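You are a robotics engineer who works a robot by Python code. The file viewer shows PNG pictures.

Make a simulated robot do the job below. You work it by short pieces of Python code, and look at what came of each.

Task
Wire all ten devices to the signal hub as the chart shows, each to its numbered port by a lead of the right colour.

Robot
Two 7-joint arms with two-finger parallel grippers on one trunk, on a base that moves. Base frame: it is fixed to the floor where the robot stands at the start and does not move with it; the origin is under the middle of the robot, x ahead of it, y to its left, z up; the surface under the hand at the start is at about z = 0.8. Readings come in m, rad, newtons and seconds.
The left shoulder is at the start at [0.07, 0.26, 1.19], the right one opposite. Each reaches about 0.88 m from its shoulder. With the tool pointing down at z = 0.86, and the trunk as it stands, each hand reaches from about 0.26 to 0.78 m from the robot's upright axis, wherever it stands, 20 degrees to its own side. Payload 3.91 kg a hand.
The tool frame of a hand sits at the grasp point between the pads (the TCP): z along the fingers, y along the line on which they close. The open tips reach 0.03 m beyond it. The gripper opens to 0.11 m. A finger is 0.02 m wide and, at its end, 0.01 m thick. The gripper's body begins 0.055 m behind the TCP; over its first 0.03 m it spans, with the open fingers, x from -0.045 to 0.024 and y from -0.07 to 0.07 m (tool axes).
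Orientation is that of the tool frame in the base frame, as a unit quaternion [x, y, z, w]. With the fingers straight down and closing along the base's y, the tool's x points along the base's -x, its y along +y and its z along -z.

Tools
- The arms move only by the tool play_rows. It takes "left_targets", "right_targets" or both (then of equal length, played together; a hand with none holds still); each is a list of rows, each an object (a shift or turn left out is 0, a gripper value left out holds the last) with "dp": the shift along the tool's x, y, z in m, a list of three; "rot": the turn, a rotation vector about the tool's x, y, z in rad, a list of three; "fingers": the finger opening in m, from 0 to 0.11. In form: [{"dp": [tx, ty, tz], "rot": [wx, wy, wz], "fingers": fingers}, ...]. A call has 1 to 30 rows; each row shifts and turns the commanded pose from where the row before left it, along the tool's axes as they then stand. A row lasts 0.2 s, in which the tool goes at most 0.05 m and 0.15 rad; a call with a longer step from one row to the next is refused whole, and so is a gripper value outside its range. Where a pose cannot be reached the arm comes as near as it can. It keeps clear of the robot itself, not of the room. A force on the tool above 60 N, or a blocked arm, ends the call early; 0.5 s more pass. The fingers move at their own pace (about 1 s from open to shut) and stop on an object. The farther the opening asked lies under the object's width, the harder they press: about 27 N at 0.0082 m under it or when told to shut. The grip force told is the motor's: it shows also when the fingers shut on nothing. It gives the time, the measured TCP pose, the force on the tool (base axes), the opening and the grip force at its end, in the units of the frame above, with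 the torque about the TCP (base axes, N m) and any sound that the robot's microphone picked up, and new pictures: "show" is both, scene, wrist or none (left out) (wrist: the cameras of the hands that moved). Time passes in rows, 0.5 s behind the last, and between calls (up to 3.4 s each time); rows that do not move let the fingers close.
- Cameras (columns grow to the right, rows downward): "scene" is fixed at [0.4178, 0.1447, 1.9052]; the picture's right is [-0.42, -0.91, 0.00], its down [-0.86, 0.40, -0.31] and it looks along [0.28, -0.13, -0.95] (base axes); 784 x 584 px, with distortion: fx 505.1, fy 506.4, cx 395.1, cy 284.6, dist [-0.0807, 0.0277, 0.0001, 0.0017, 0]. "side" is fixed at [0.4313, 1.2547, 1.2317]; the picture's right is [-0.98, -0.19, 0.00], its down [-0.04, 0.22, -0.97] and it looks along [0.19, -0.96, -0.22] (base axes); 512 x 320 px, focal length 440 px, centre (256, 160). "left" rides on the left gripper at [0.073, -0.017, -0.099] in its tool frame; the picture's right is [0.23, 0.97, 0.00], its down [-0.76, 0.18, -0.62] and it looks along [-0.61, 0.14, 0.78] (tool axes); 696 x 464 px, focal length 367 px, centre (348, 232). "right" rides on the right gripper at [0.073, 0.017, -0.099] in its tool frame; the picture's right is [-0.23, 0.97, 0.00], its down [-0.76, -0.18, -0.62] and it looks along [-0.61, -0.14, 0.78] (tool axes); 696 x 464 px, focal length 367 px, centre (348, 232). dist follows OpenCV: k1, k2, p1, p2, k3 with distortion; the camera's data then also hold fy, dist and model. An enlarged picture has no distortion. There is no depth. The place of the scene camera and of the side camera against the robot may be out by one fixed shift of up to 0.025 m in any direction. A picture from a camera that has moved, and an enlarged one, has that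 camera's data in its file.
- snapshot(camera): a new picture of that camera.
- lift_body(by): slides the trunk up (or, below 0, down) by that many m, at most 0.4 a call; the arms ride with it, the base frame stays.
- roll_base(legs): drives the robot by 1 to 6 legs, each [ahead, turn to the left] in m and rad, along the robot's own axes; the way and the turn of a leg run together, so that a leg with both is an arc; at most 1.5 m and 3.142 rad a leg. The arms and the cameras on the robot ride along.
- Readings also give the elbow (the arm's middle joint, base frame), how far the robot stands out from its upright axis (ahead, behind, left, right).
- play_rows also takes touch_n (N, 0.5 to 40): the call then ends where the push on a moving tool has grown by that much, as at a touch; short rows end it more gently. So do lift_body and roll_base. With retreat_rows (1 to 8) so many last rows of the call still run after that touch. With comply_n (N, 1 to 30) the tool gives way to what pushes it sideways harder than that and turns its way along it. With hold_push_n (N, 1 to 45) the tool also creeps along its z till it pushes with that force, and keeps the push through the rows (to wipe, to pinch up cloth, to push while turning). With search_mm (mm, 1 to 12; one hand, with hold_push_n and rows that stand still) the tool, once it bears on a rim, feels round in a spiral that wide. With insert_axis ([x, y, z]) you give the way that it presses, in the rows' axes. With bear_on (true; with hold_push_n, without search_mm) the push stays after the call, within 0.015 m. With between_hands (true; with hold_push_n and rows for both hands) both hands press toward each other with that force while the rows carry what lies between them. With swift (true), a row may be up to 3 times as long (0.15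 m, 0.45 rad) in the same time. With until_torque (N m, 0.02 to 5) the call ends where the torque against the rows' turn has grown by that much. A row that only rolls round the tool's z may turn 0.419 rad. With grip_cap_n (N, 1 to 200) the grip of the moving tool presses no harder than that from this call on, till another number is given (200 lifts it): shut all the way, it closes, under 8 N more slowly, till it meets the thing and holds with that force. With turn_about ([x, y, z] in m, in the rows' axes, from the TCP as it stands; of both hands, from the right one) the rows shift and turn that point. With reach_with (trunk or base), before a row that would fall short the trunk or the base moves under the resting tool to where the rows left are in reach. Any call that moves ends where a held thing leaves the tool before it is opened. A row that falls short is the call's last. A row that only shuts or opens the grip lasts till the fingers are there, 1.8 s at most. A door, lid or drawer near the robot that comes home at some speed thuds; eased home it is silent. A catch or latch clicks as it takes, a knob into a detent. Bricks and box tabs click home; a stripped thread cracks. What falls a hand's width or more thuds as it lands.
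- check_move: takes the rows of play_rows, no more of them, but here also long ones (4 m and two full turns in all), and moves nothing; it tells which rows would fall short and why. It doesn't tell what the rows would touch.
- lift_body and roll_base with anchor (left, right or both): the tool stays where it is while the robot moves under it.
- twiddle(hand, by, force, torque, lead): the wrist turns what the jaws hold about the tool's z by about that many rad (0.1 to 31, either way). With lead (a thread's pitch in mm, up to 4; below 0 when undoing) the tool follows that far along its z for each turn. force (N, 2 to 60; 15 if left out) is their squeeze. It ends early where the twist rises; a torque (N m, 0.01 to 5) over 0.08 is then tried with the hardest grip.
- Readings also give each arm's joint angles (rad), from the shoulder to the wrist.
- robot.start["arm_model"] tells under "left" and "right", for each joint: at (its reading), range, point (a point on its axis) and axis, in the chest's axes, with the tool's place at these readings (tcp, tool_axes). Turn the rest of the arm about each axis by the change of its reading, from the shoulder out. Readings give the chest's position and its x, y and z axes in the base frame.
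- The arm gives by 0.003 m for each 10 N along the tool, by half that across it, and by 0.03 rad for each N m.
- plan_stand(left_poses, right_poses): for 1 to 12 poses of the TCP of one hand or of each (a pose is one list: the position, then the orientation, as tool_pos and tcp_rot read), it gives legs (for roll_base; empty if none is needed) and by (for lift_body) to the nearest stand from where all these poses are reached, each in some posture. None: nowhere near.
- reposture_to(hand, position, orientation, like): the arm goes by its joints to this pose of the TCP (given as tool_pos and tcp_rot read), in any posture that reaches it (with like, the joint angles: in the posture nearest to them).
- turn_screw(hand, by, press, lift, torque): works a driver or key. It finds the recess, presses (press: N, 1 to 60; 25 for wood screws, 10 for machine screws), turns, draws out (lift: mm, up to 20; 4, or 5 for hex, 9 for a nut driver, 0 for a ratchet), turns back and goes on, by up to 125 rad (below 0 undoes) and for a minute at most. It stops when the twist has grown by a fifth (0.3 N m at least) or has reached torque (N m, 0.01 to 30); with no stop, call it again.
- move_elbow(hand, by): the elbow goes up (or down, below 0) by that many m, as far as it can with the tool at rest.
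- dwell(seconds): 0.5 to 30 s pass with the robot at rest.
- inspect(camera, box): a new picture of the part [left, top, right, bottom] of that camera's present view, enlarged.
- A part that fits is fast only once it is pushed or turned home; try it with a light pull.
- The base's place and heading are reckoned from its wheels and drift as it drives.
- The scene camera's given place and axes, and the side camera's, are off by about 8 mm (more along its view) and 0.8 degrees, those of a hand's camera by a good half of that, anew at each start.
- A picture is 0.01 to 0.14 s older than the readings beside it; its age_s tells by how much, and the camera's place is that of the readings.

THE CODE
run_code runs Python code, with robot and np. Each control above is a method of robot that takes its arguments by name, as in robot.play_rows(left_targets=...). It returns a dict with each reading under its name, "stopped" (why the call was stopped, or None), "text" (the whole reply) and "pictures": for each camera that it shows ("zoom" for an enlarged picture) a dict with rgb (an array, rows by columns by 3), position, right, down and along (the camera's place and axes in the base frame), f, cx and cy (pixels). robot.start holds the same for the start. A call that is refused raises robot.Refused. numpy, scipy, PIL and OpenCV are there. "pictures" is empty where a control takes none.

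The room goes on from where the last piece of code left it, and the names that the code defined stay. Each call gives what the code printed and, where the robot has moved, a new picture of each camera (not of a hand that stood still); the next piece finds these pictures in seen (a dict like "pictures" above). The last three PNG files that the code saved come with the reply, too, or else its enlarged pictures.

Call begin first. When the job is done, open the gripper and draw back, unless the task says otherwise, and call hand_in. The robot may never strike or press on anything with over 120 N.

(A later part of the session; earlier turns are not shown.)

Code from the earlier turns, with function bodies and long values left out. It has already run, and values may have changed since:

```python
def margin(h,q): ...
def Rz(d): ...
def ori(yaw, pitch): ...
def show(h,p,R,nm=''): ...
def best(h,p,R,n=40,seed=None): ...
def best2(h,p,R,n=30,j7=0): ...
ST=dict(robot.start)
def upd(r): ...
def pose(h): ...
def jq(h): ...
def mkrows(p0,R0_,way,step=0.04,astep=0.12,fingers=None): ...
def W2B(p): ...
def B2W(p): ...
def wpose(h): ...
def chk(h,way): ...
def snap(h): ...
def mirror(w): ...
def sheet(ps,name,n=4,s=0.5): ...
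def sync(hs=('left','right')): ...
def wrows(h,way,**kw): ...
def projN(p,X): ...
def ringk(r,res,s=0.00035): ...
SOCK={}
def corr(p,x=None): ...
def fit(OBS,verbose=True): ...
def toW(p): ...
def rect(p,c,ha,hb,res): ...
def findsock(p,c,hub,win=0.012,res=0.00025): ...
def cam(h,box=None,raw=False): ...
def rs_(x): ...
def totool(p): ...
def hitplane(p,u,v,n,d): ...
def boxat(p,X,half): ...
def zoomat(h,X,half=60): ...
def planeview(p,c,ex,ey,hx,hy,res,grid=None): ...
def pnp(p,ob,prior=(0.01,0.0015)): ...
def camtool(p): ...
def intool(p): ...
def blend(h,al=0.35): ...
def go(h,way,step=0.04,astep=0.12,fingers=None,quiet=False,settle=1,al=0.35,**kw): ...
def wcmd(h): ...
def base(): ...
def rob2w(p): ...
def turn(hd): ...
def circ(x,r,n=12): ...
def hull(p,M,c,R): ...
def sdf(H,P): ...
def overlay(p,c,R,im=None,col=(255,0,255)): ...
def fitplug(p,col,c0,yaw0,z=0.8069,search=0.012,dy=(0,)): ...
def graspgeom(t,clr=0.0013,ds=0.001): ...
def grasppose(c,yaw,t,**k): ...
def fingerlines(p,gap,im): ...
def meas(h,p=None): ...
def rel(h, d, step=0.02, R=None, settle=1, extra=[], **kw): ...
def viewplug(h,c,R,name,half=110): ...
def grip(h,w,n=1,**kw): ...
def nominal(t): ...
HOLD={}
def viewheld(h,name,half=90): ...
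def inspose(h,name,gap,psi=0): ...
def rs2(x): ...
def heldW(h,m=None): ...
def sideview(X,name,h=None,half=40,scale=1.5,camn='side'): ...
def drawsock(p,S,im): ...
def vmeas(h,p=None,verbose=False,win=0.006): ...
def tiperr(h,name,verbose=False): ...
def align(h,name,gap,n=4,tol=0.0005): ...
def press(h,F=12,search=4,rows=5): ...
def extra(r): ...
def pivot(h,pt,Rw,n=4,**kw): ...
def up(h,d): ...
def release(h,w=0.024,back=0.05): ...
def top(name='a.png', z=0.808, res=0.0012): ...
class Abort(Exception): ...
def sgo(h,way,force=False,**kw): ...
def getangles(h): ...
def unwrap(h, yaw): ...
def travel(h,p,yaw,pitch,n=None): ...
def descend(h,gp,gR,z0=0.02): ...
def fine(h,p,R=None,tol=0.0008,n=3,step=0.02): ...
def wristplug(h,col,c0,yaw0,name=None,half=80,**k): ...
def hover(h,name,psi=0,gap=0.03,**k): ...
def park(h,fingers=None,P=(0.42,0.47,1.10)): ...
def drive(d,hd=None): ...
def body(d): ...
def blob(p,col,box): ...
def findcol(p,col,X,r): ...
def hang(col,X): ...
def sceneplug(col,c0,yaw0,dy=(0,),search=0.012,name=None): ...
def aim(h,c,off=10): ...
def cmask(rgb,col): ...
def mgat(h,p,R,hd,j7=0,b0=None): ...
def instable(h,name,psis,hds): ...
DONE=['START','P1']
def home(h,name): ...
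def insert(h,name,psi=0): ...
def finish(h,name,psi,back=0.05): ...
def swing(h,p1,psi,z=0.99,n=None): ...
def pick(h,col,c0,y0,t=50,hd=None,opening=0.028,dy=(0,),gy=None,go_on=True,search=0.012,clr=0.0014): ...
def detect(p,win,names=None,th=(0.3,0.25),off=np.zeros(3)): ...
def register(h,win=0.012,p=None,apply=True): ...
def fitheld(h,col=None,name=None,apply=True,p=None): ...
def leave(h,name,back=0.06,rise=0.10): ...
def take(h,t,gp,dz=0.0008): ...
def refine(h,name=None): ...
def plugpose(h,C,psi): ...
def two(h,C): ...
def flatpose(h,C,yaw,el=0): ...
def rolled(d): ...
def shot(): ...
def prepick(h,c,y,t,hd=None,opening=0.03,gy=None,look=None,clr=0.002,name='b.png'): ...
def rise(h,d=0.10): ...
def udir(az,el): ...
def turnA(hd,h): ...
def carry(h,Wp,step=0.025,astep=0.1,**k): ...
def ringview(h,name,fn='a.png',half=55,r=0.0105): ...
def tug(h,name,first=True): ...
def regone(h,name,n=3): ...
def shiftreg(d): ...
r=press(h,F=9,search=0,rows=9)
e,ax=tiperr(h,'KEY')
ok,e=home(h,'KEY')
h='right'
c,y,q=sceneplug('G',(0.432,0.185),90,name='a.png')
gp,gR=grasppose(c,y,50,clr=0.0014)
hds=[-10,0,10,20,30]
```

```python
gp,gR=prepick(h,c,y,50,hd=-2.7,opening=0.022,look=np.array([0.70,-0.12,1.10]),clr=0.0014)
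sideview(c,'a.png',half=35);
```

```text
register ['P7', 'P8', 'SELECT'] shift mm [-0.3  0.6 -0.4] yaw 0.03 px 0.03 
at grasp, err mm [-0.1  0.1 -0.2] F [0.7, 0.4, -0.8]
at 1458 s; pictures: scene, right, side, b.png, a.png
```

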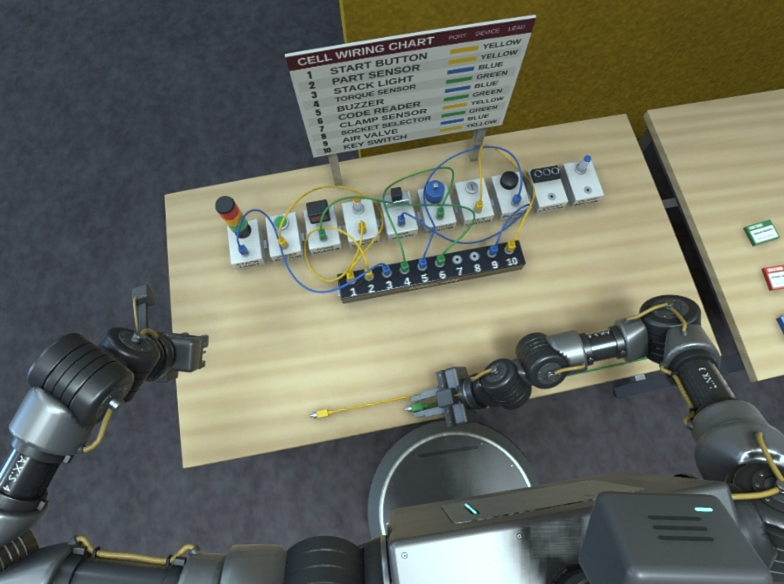

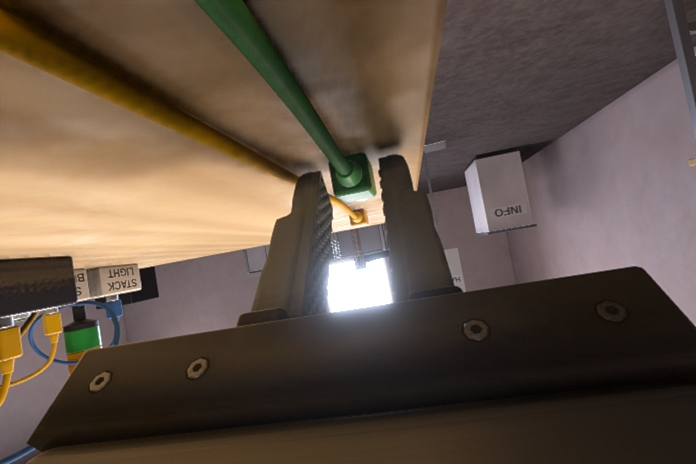

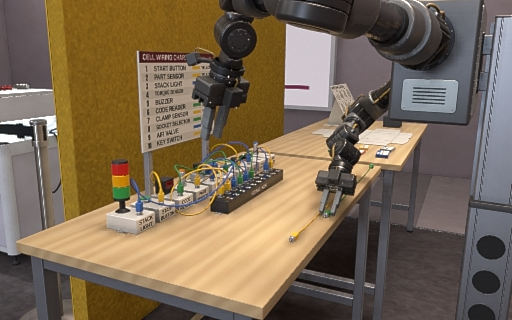

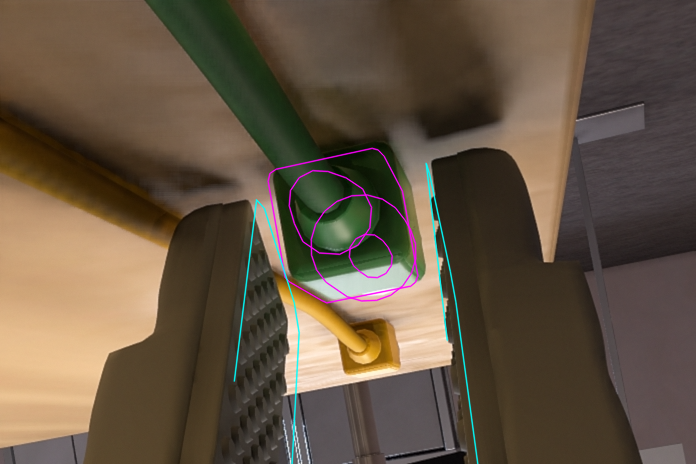

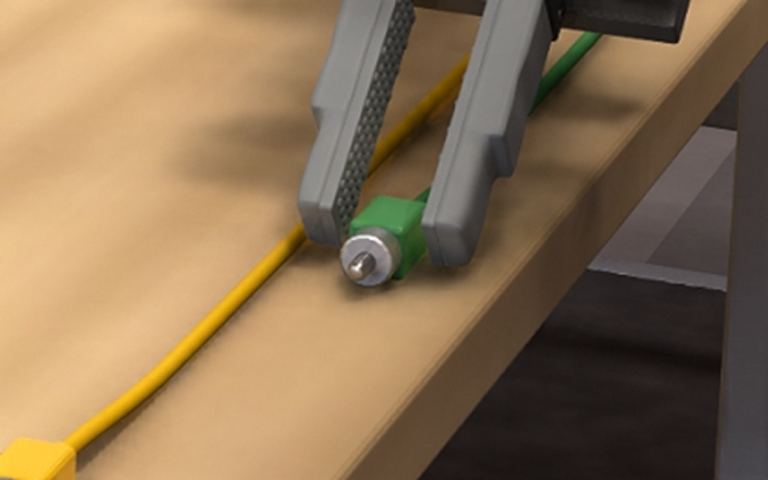

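```python
take(h,50,gp)
carry(h,[((0.50,0.175,0.93),98,-10),((0.58,0.15,0.96),105,-15),((0.645,0.125,0.98),112,-20)],step=0.015)
sideview(np.array([0.45,-0.38,0.81]),'a.png',half=75,camn='scene');
```

```text
grip 0.014 26.8 [-0.5, -0.6, -0.2]
lifted 0.014 [0.1, -0.4, -0.5]
carried [0.646 0.126 0.981] [-0.4, 0.0, -0.3] mg 0.46
at 1465 s; pictures: scene, right, side, a.png
```

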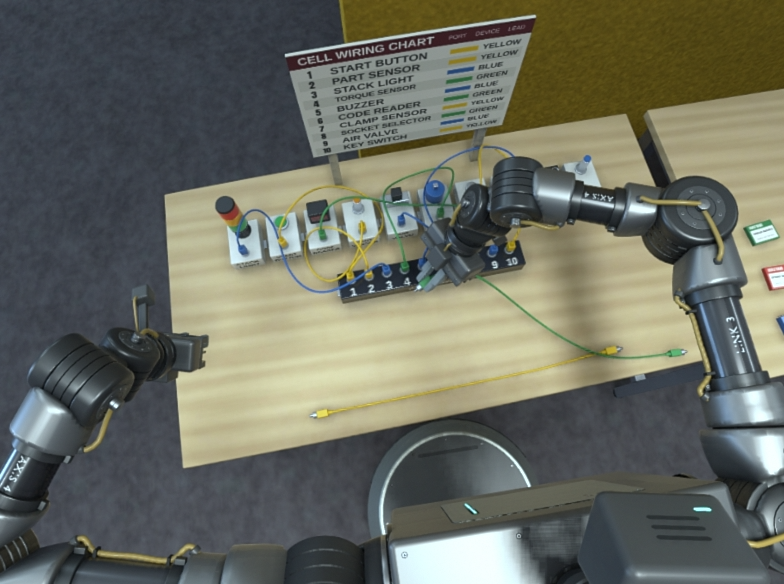

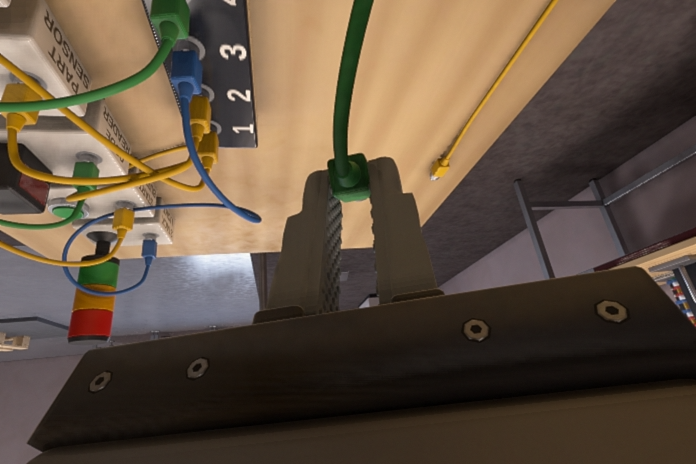

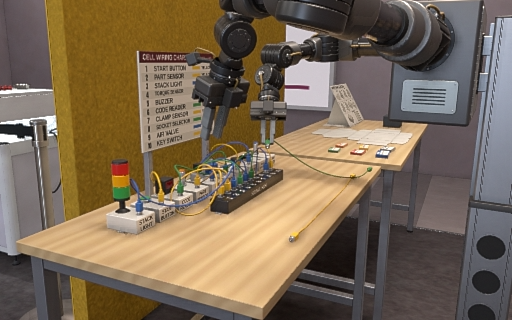

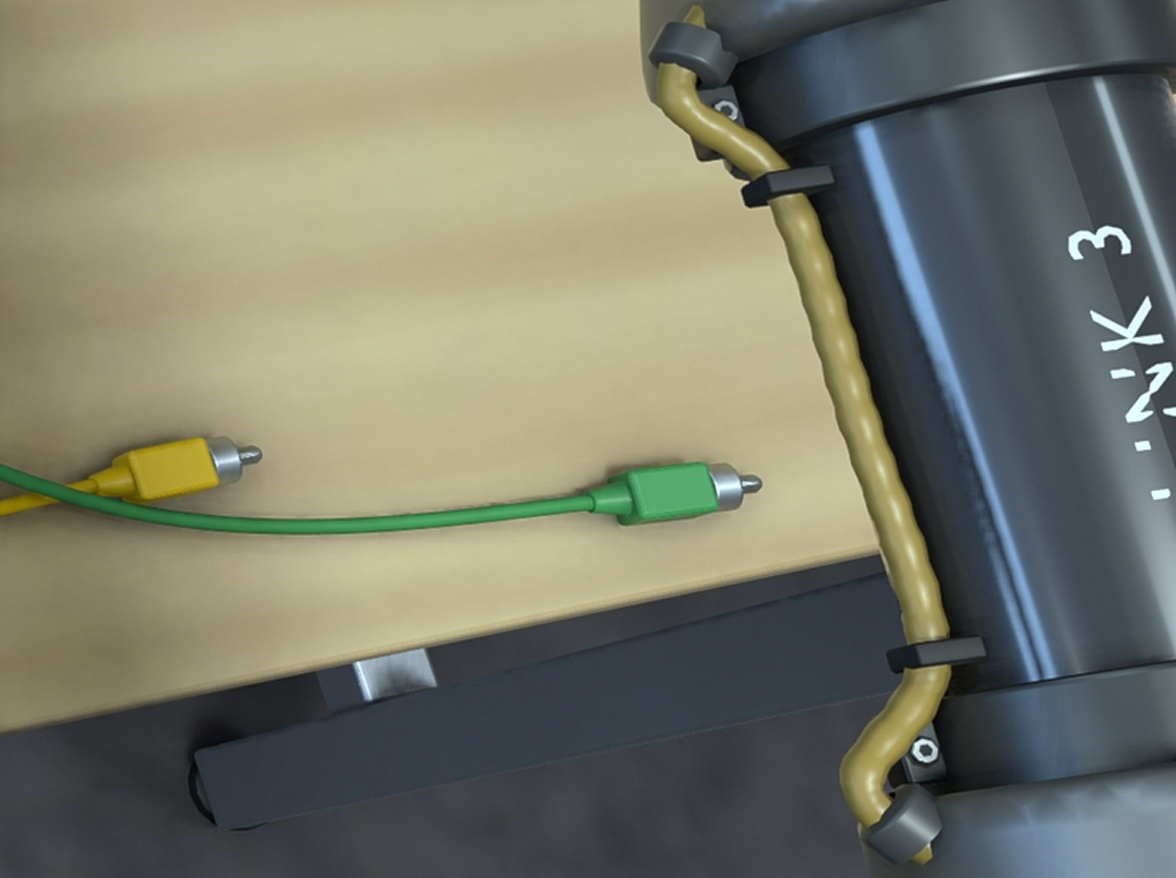

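```python
Wp=[((0.68,0.05,1.09),90,5),((0.73,-0.06,1.18),68,22),((0.77,-0.10,1.21),58,30)]
print([round(float(mgat(h,*flatpose(h,C,yw,el),-2.7,-.3)),2) for C,yw,el in Wp])
carry(h,Wp,step=0.015,astep=0.07)
sideview(np.array([0.47,-0.35,0.83]),'a.png',half=35);
```

```text
[0.8, 0.7, 0.75]
carried [ 0.769 -0.099  1.21 ] [-0.2, 0.1, -0.1] mg 0.72
at 1470 s; pictures: scene, right, side, a.png
```

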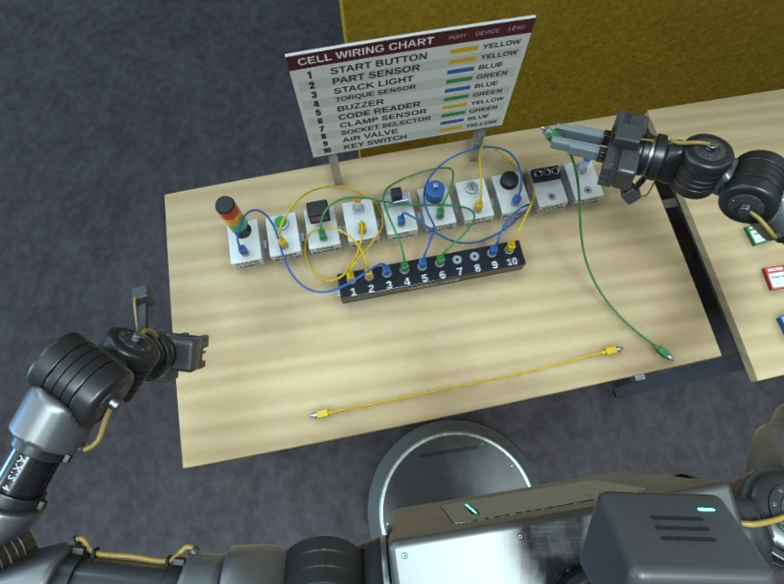

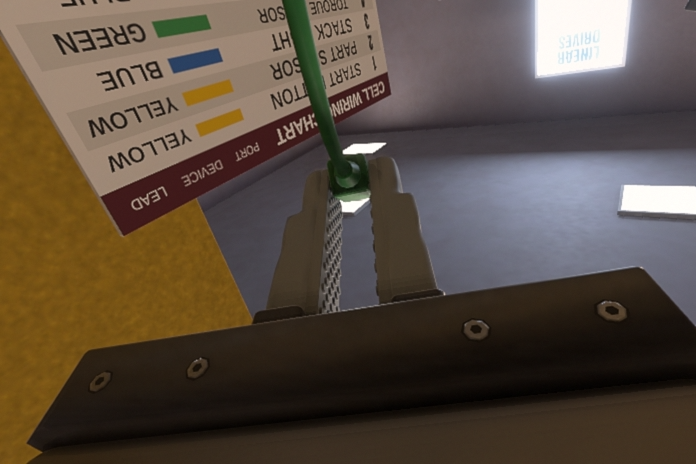

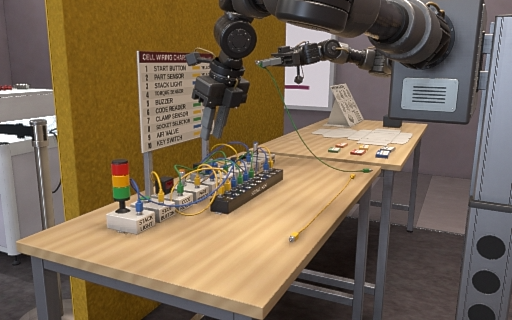

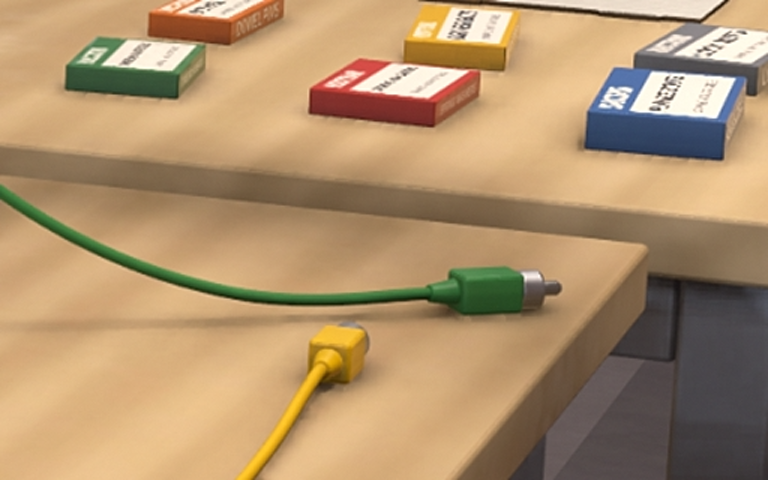

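```python
carry(h,[((0.83,-0.20,1.275),45,35)],step=0.012,astep=0.07)
top('a.png')
carry(h,[((0.76,-0.13,1.16),72,15),((0.68,-0.06,1.04),105,-10),((0.655,-0.03,0.97),150,-48)],step=0.015,astep=0.08)
sgo(h,[plugpose(h,(0.672,-0.012,0.93),3)],step=0.02,astep=0.08)
register(h,win=0.012)
refine(h,'b.png')
sideview(np.array([0.66,-0.10,0.89]),'c.png',h,half=60);
```

```text
carried [ 0.83  -0.202  1.275] [-0.4, -0.2, 0.0] mg 0.90
carried [ 0.657 -0.031  0.969] [0.9, 0.2, 0.3] mg 0.27
register ['P7', 'P8'] shift mm [-0.6  0.6 -1.2] yaw 0.00 px 0.05 
held fit dy -0.50 dz -0.46 pitch -1.5 scores 0.41 0.35
at 1484 s; pictures: scene, right, side, a.png, b.png, c.png
```

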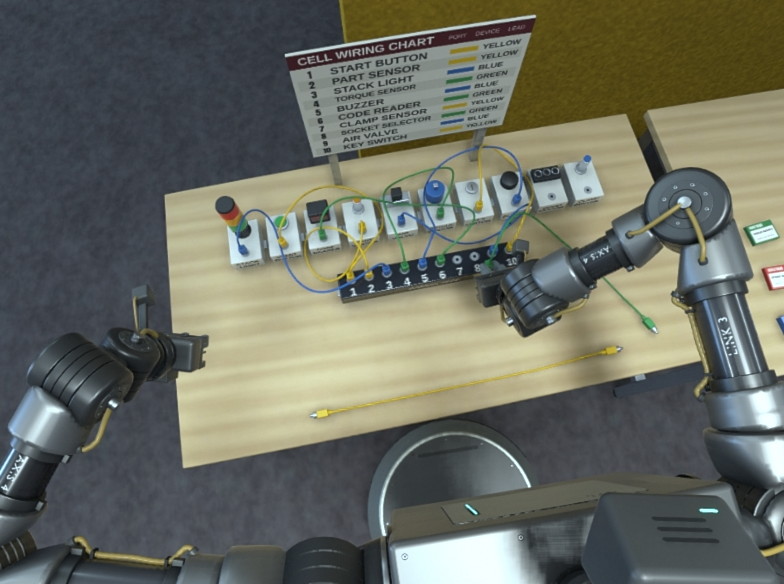

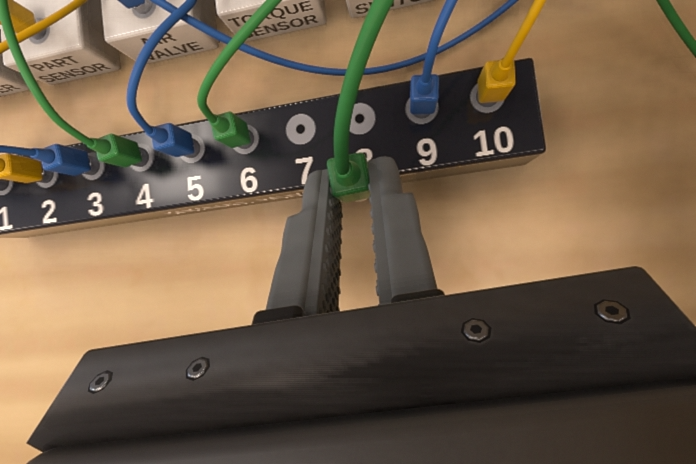

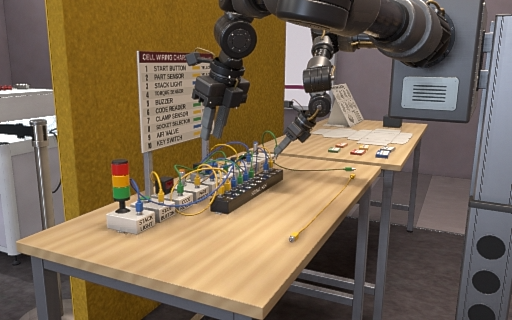

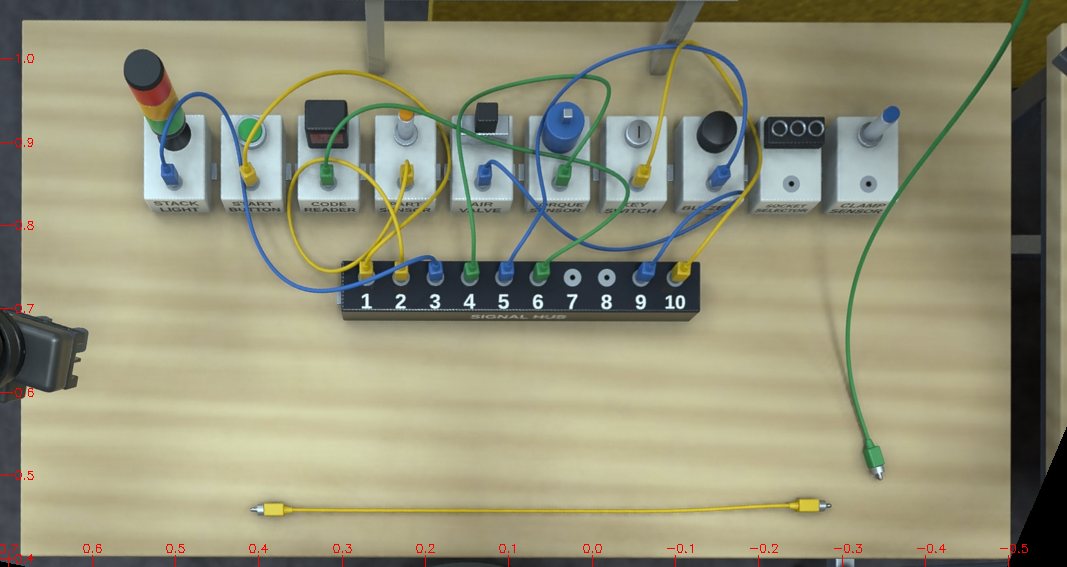

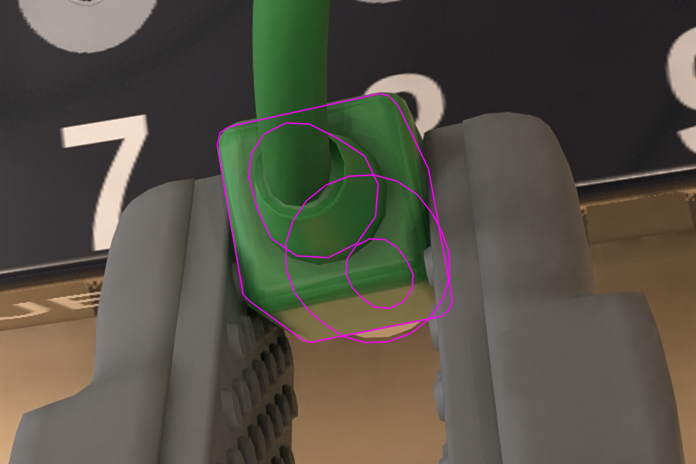

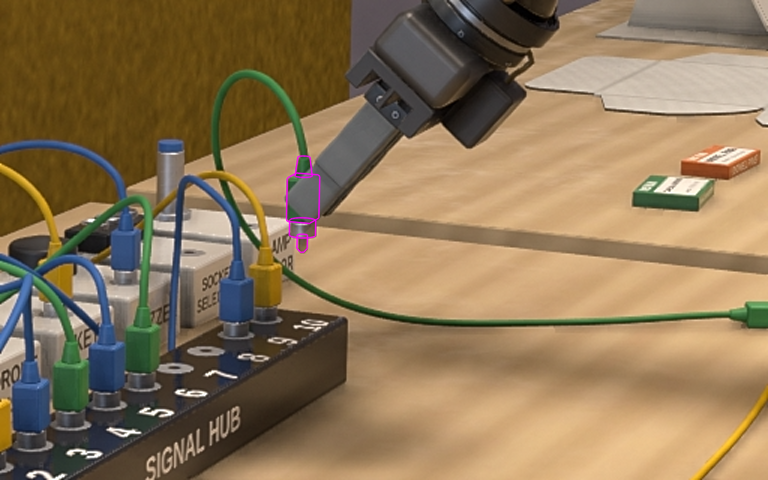

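```python
hover(h,'P8',0,0.012)
sideview(heldW(h)[0],'b.png',h,half=30);
print(tiperr(h,'P8',True),ST[h+'_force'],margin(h,jq(h)))
```

```text
vmeas ['P7'] [ 0.9 -0.8 -0. ] [-0. -0. -0.]
(array([-0.0012, -0.0014,  0.0134]), array([-0.0038, -0.0041, -1.    ])) [-0.2, 0.7, 0.1] 0.37863000000000024
at 1486 s; pictures: scene, right, side, b.png
```

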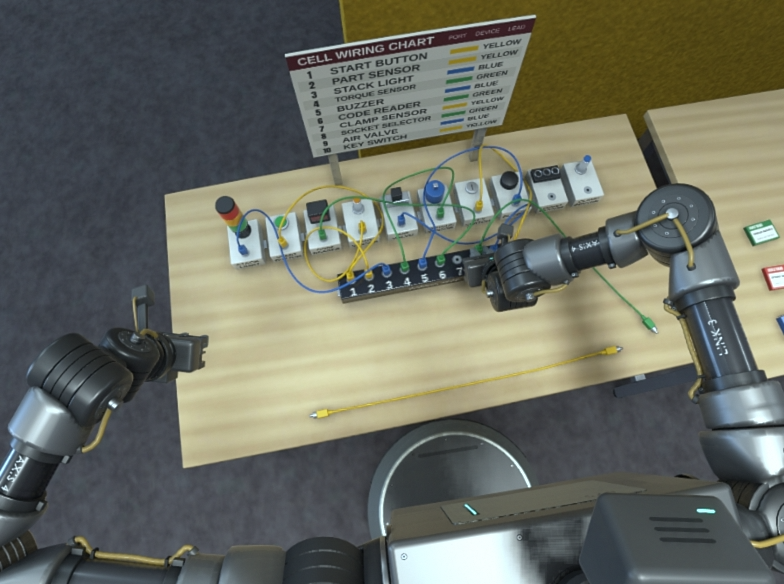

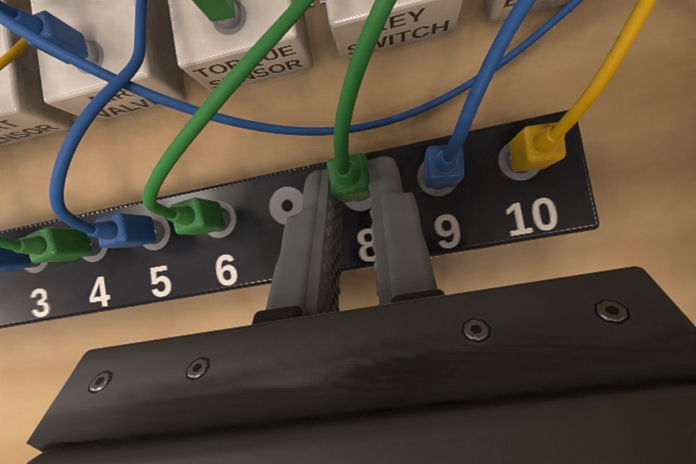

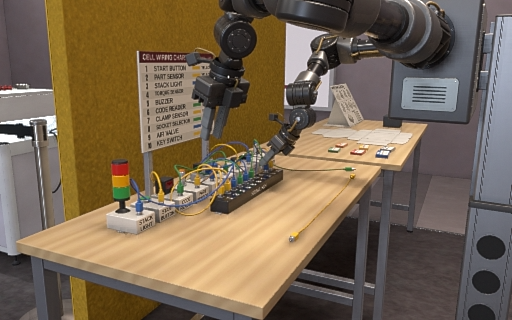

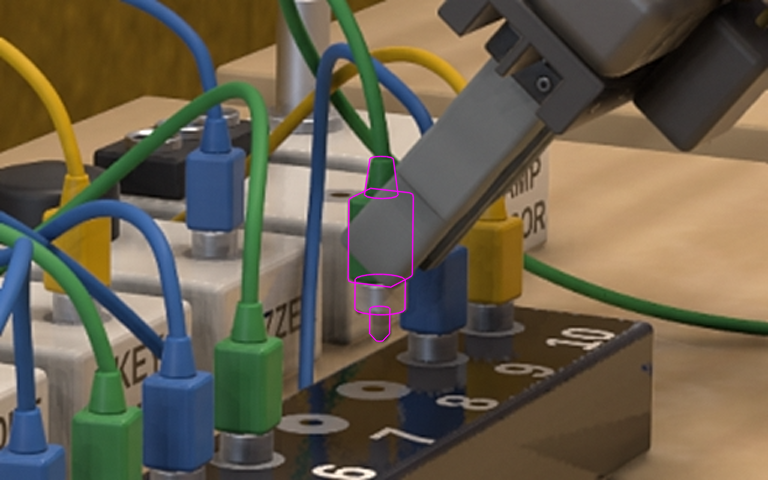

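```python
finish(h,'P8',0)
park(h);top();print(DONE)
```

```text
vmeas ['P7'] [-0.1 -0.8 -0. ] [-0.  0. -0.]
tip-sock mm [-0.09  0.03  2.75] axis [-0.003 -0.002 -1.   ]
pre-push [-0.1  0.  -3.8] [ 0.004 -0.005 -1.   ] [-0.5, -1.2, 8.7] 
push 16 [ 0.   0.4 -9.5] [ 0.011 -0.004 -1.   ] [-2.5, -1.7, 15.2] heard: snap
tug [0.69, 2.06, -2.09] tip [-0.3 -0.2 -8. ] 
released 0.0239 [0.4, -0.1, 0.1] 
clear [-0.5, 0.4, -0.7] 
['START', 'P1', 'P9', 'AIR', 'PART', 'P2', 'CODE', 'P6', 'P3', 'STACK', 'P4', 'TORQUE', 'P5', 'BUZZER', 'P10', 'KEY', 'P8']
at 1505 s; pictures: scene, right, side, a.png
```

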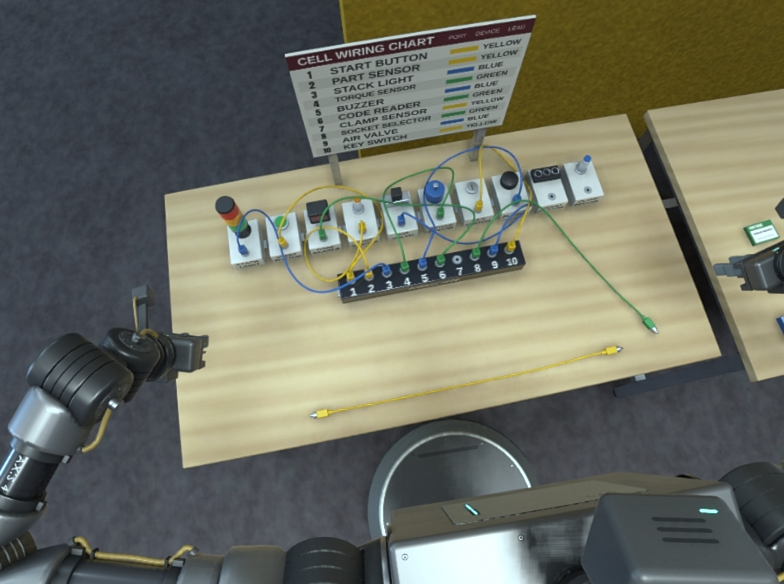

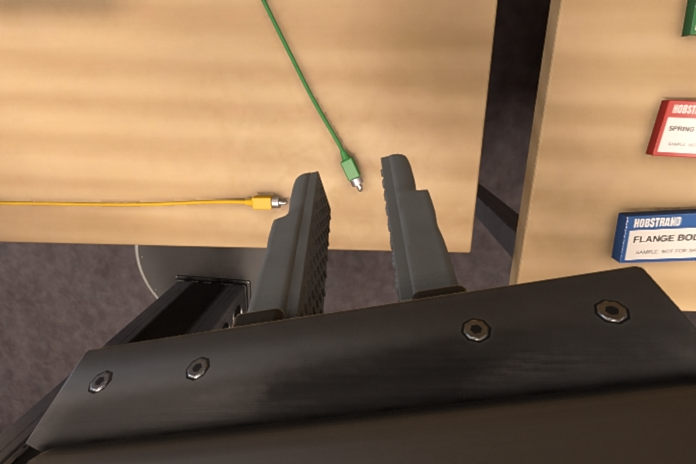

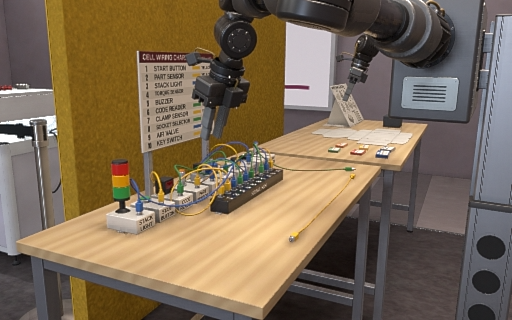

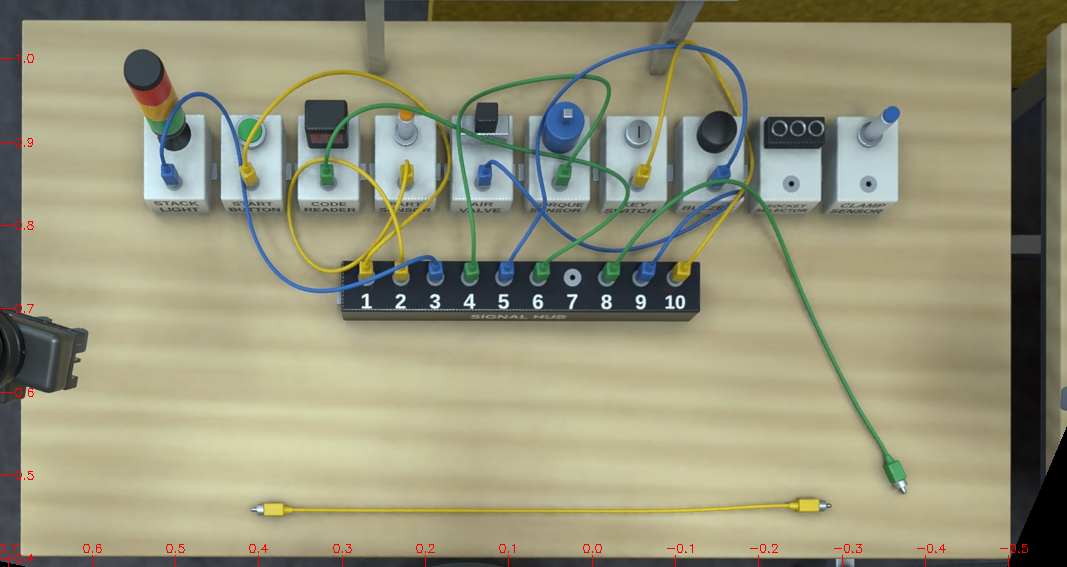

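```python
h='left'
c,y,q=sceneplug('G',(0.505,-0.363),204,dy=(-6,0,6),name='a.png');print(c,y,q)
gp,gR=grasppose(c,y,48,clr=0.0014)
hds=[-75,-65,-55,-45,-35]
print([round(float(mgat(h,gp,gR,hd,-.3)),2) for hd in hds])
HOLD[h]=nominal(48)
instable(h,'SELECT',[-10,0,10,20],[-50,-43,-36,-30])
instable(h,'CLAMP',[-10,0,10],[-55,-48,-42,-36])
```

```text
[ 0.5042 -0.3636  0.8076] 204.97137383312682 0.9951182482235622
[0.91, 0.77, 0.64, 0.22, -1.0]
SELECT hd [-50, -43, -36, -30]
 psi -10 [0.6, 0.57, 0.51, 0.34]
 psi 0 [0.46, 0.42, 0.42, 0.17]
 psi 10 [0.41, 0.53, 0.31, -1.0]
 psi 20 [0.44, 0.4, -1.0, -1.0]
CLAMP hd [-55, -48, -42, -36]
 psi -10 [0.73, 0.57, 0.29, -1.0]
 psi 0 [0.54, 0.46, -1.0, -1.0]
 psi 10 [0.58, 0.15, -1.0, -1.0]
at 1505 s; pictures: a.png
```

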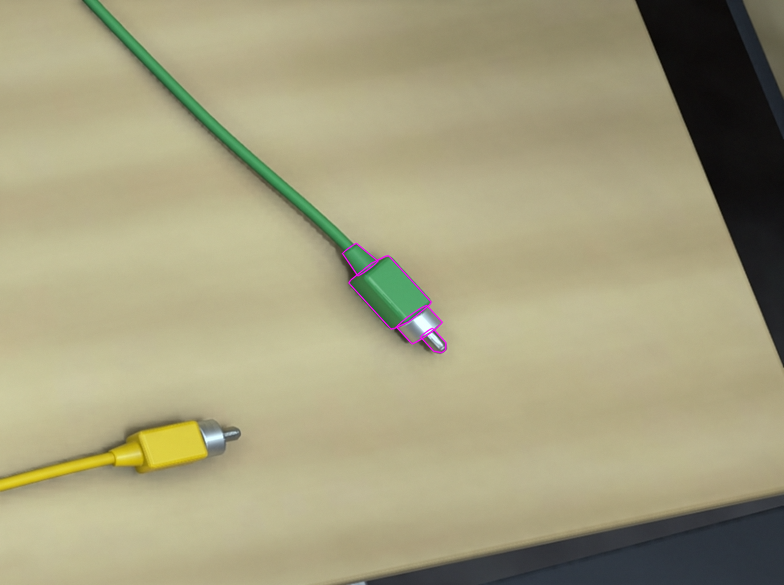

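```python
turn(-58)
sgo(h,travel(h,np.array([0.70,-0.20,1.08]),160,-25),fingers=0.028,step=0.05,astep=0.15)
assert register(h,win=0.018) is not None
gp,gR=grasppose(c,y,48,clr=0.0014)
sgo(h,travel(h,gp+[0,0,0.2],y,38)+[(gp+[0,0,0.09],gR)],step=0.04,astep=0.13)
print('elbow',B2W(ST['left_elbow']),jq(h))
```

```text
base (array([0.1329, 0.0993]), np.float64(-57.31991262235091))
register ['P7'] shift mm [ -1.2 -11.9  -0.1] yaw 0.01 px 0.00 
elbow [ 0.6944 -0.0387  1.1868] [ 1.337  0.469 -1.724  1.29  -0.702  0.51   0.792]
at 1514 s; pictures: scene, right, left, side
```

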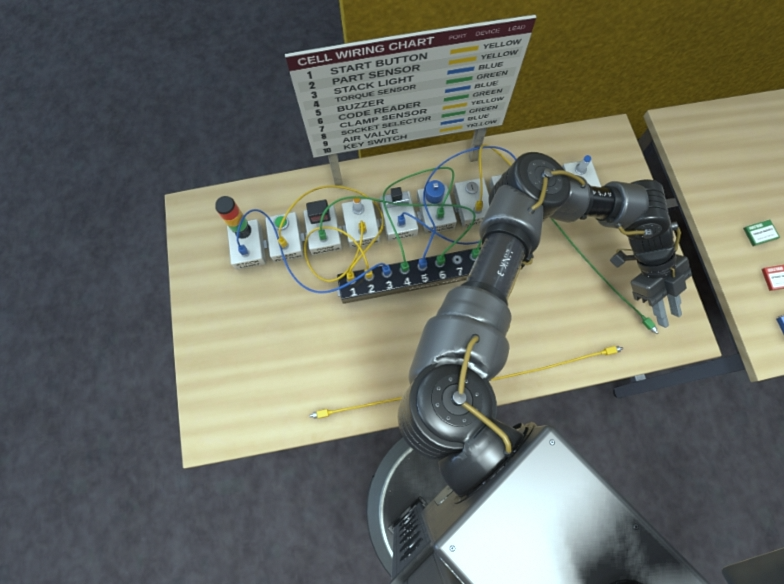

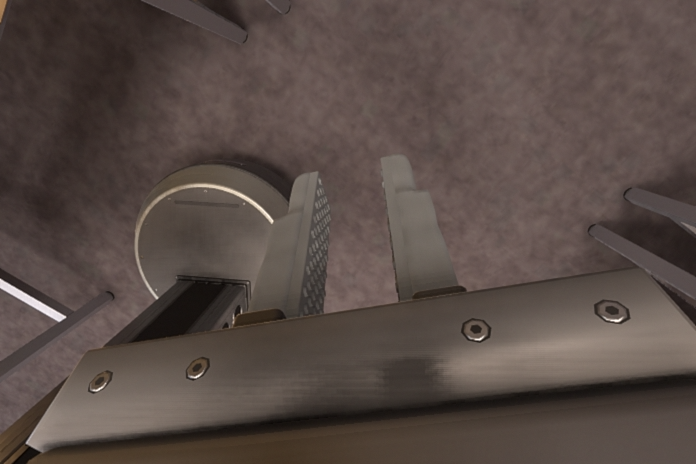

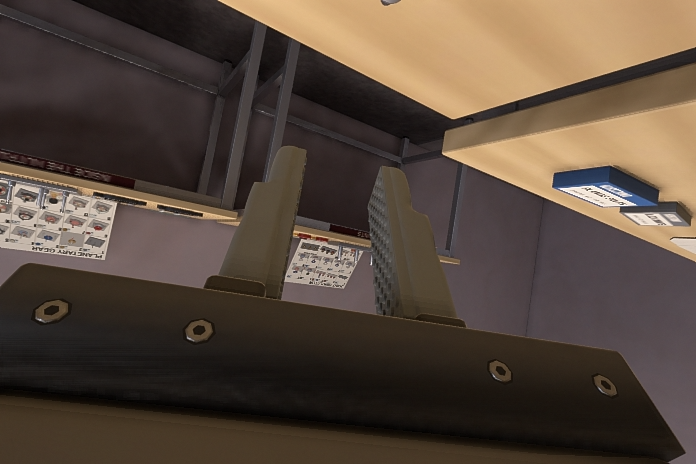

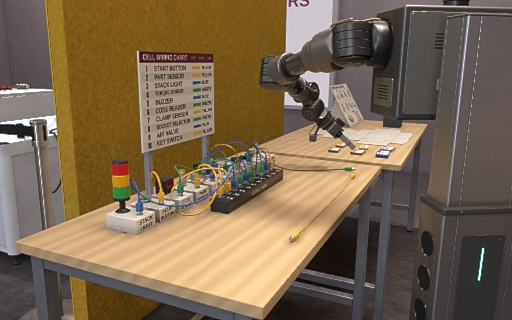

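```python
sgo(h,[(gp+[0,0,0.2],ori(y,38))],step=0.04,astep=0.13)
sgo(h,travel(h,np.array([0.71,-0.17,1.08]),170,-30),step=0.05,astep=0.15)
p=cam(h);print({n:((o[1]-SOCK[n]).round(4),np.round(o[2],2)) for n,o in detect(p,0.018,th=(0.1,0.1)).items()})
register(h,win=0.018,p=p);
```

```text
{'P7': (array([-0.0002, -0.0013,  0.    ]), array([0.89, 0.9 ])), 'SELECT': (array([0.0042, 0.0001, 0.    ]), array([0.73, 0.91])), 'CLAMP': (array([0.0058, 0.    , 0.    ]), array([0.72, 0.9 ]))}
register ['P7', 'SELECT', 'CLAMP'] shift mm [-3.   1.7 -0.6] yaw -0.97 px 0.02
at 1518 s; pictures: scene, left, side
```

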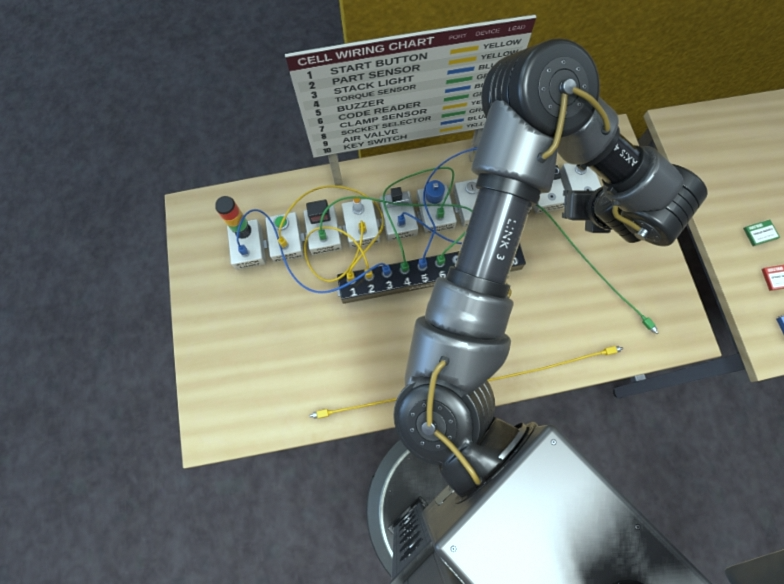

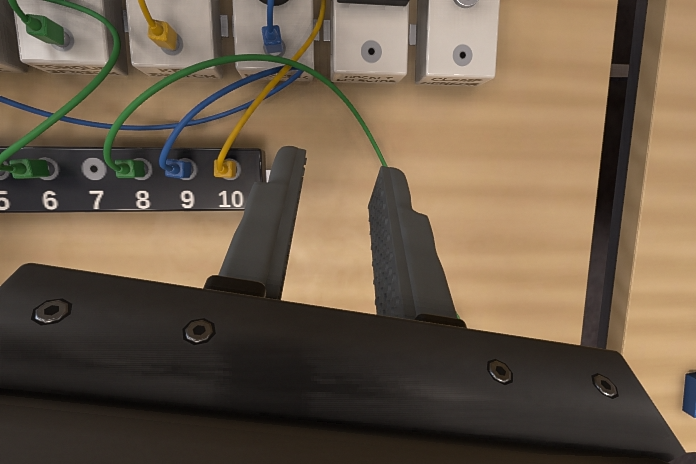

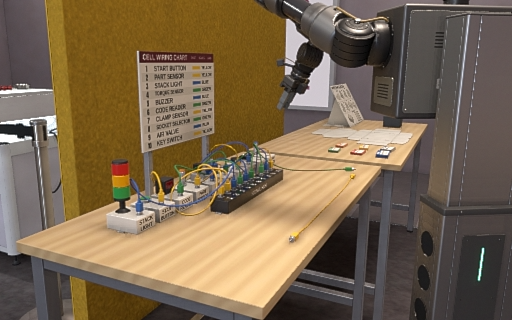

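```python
sync()
sgo(h,travel(h,gp+[0,0,0.2],y,38)+[(gp+[0,0,0.08],gR),(gp+[0,0,0.025],gR)],step=0.04,astep=0.13)
descend(h,gp,gR);viewplug(h,c,Rz(y),'b.png')
print('elbow',B2W(ST['left_elbow']))
sideview(c,'a.png',half=25);
```

```text
at grasp, err mm [-0.4 -0.4 -0.2] F [-1.1, -0.3, -0.4]
elbow [ 0.6582 -0.0599  1.1452]
at 1525 s; pictures: scene, left, side, b.png, a.png
```

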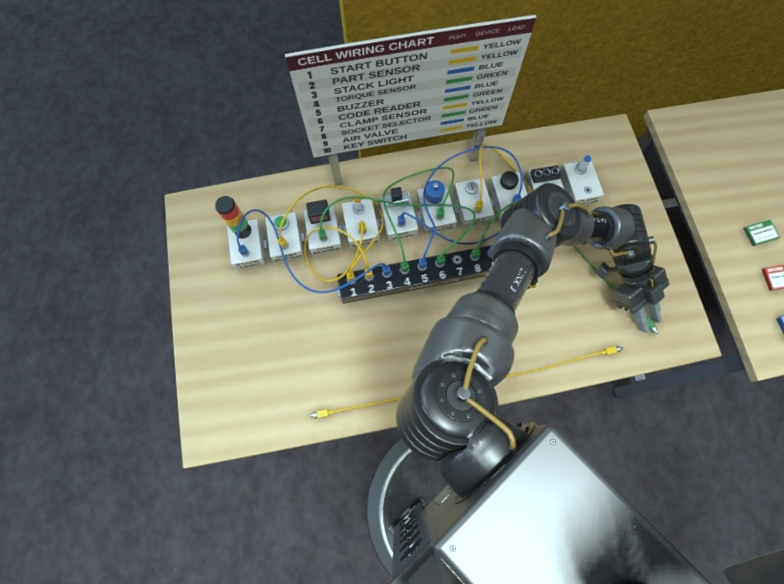

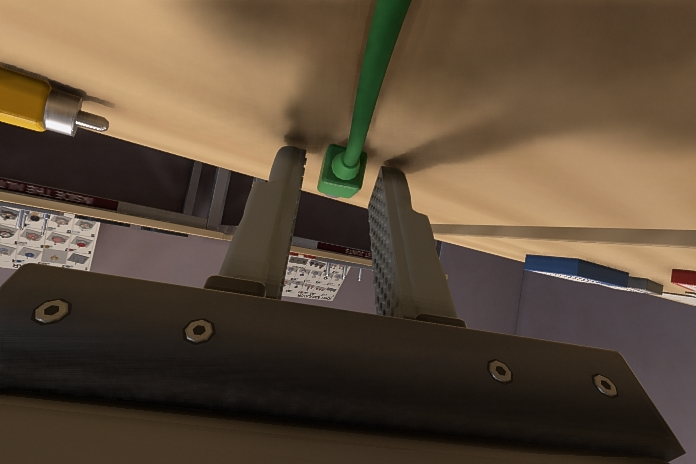

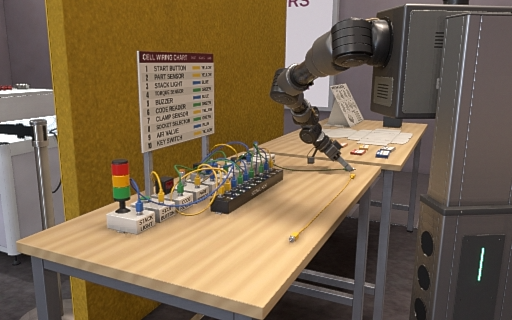

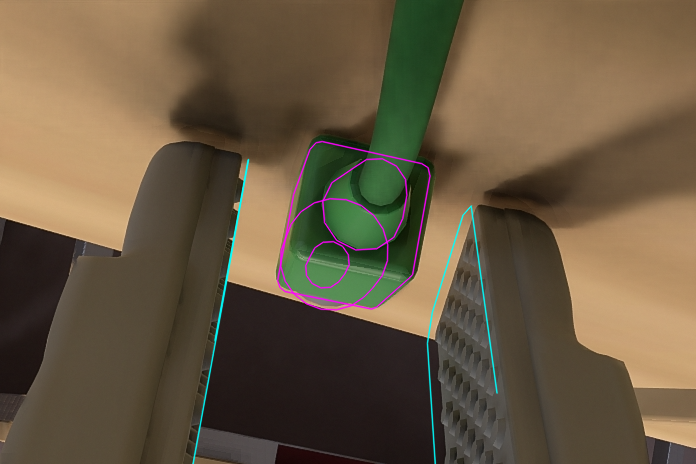

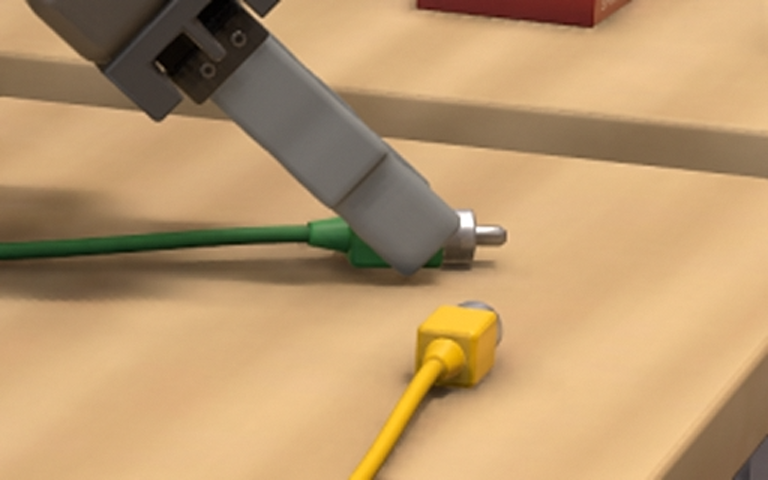

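```python
take(h,48,gp)
Wp=[((0.56,-0.39,0.98),208,-15),((0.66,-0.42,1.08),205,-38),((0.745,-0.35,1.10),195,-58)]
print([round(float(mgat(h,*flatpose(h,C,yw,el),-57,-.3)),2) for C,yw,el in Wp])
carry(h,Wp,step=0.018)
turnA(-44,h)
carry(h,[((0.785,-0.26,1.05),183,-74)],step=0.018)
sideview(np.array([0.82,-0.2,0.96]),'b.png',half=55);
```

```text
grip 0.0141 27.2 [-0.4, -0.2, 2.9]
lifted 0.0141 [-0.5, -0.3, -0.3]
[0.59, 0.01, 0.01]
CHECK left hand would fall short: row 4 (row 4: joint 3 at its end (1 is at the shoulder); short by 0.092 m and 0.349 rad; another posture of the arm reaches the last pose; with reach_with the robot looks for a place from which the rows are in reach)
Traceback (most recent call last):
  File "code169", line 4, in <module>
    carry(h,Wp,step=0.018)
    ~~~~~^^^^^^^^^^^^^^^^^
  File "code113", line 3, in carry
    r=sgo(h,way,step=step,astep=astep,**k);print('carried',heldW(h,wpose(h))[0].round(3),ST[h+'_force'],'mg %.2f'%margin(h,jq(h)));return r
  File "code31", line 6, in sgo
    if not force: raise Abort('reach')
                  ^^^^^^^^^^^^^^^^^^^^
Abort: reach
at 1527 s; pictures: scene, left, side
```

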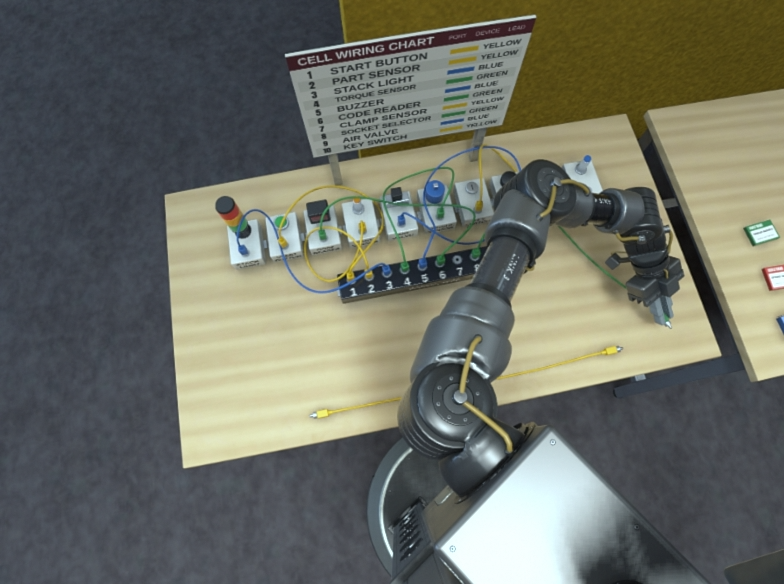

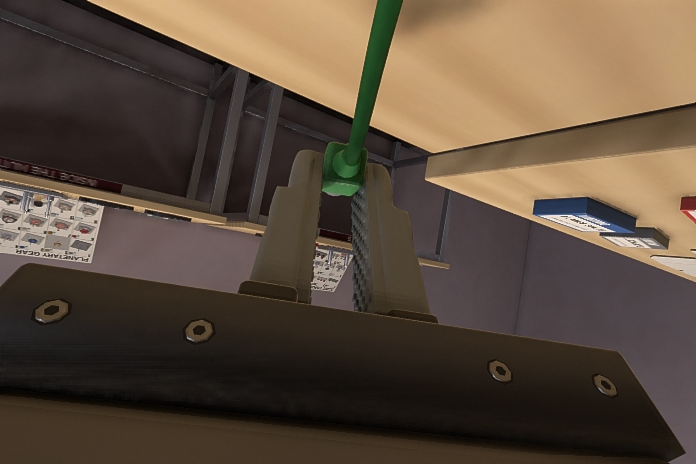

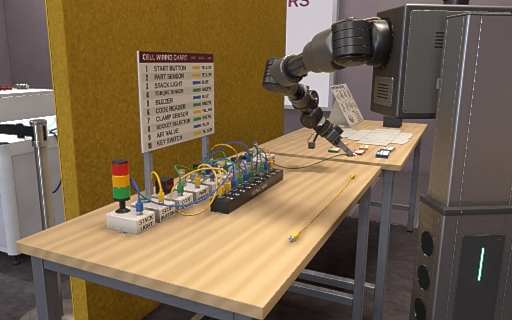

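```python
cands=[[((0.56,-0.39,0.96),208,-25),((0.64,-0.41,1.01),205,-52),((0.72,-0.36,1.03),195,-70)],
[((0.56,-0.39,0.95),205,-30),((0.64,-0.40,0.99),195,-60),((0.72,-0.35,1.01),180,-78)]]
for Wp in cands:
    print([round(float(mgat(h,*flatpose(h,C,yw,el),-57,-.3)),2) for C,yw,el in Wp],chk(h,[flatpose(h,*w) for w in Wp])[:150])
Wp=[w for w in cands if 'every row' in chk(h,[flatpose(h,*x) for x in w])][0]
carry(h,Wp,step=0.018)
sideview(np.array([0.78,-0.25,0.94]),'b.png',half=55);
```

```text
[0.49, 0.16, 0.06] every row is in reach
[0.42, 0.12, 0.2] every row is in reach
carried [ 0.722 -0.358  1.029] [0.9, 0.4, -0.6] mg 0.06
at 1531 s; pictures: scene, left, side, b.png
```

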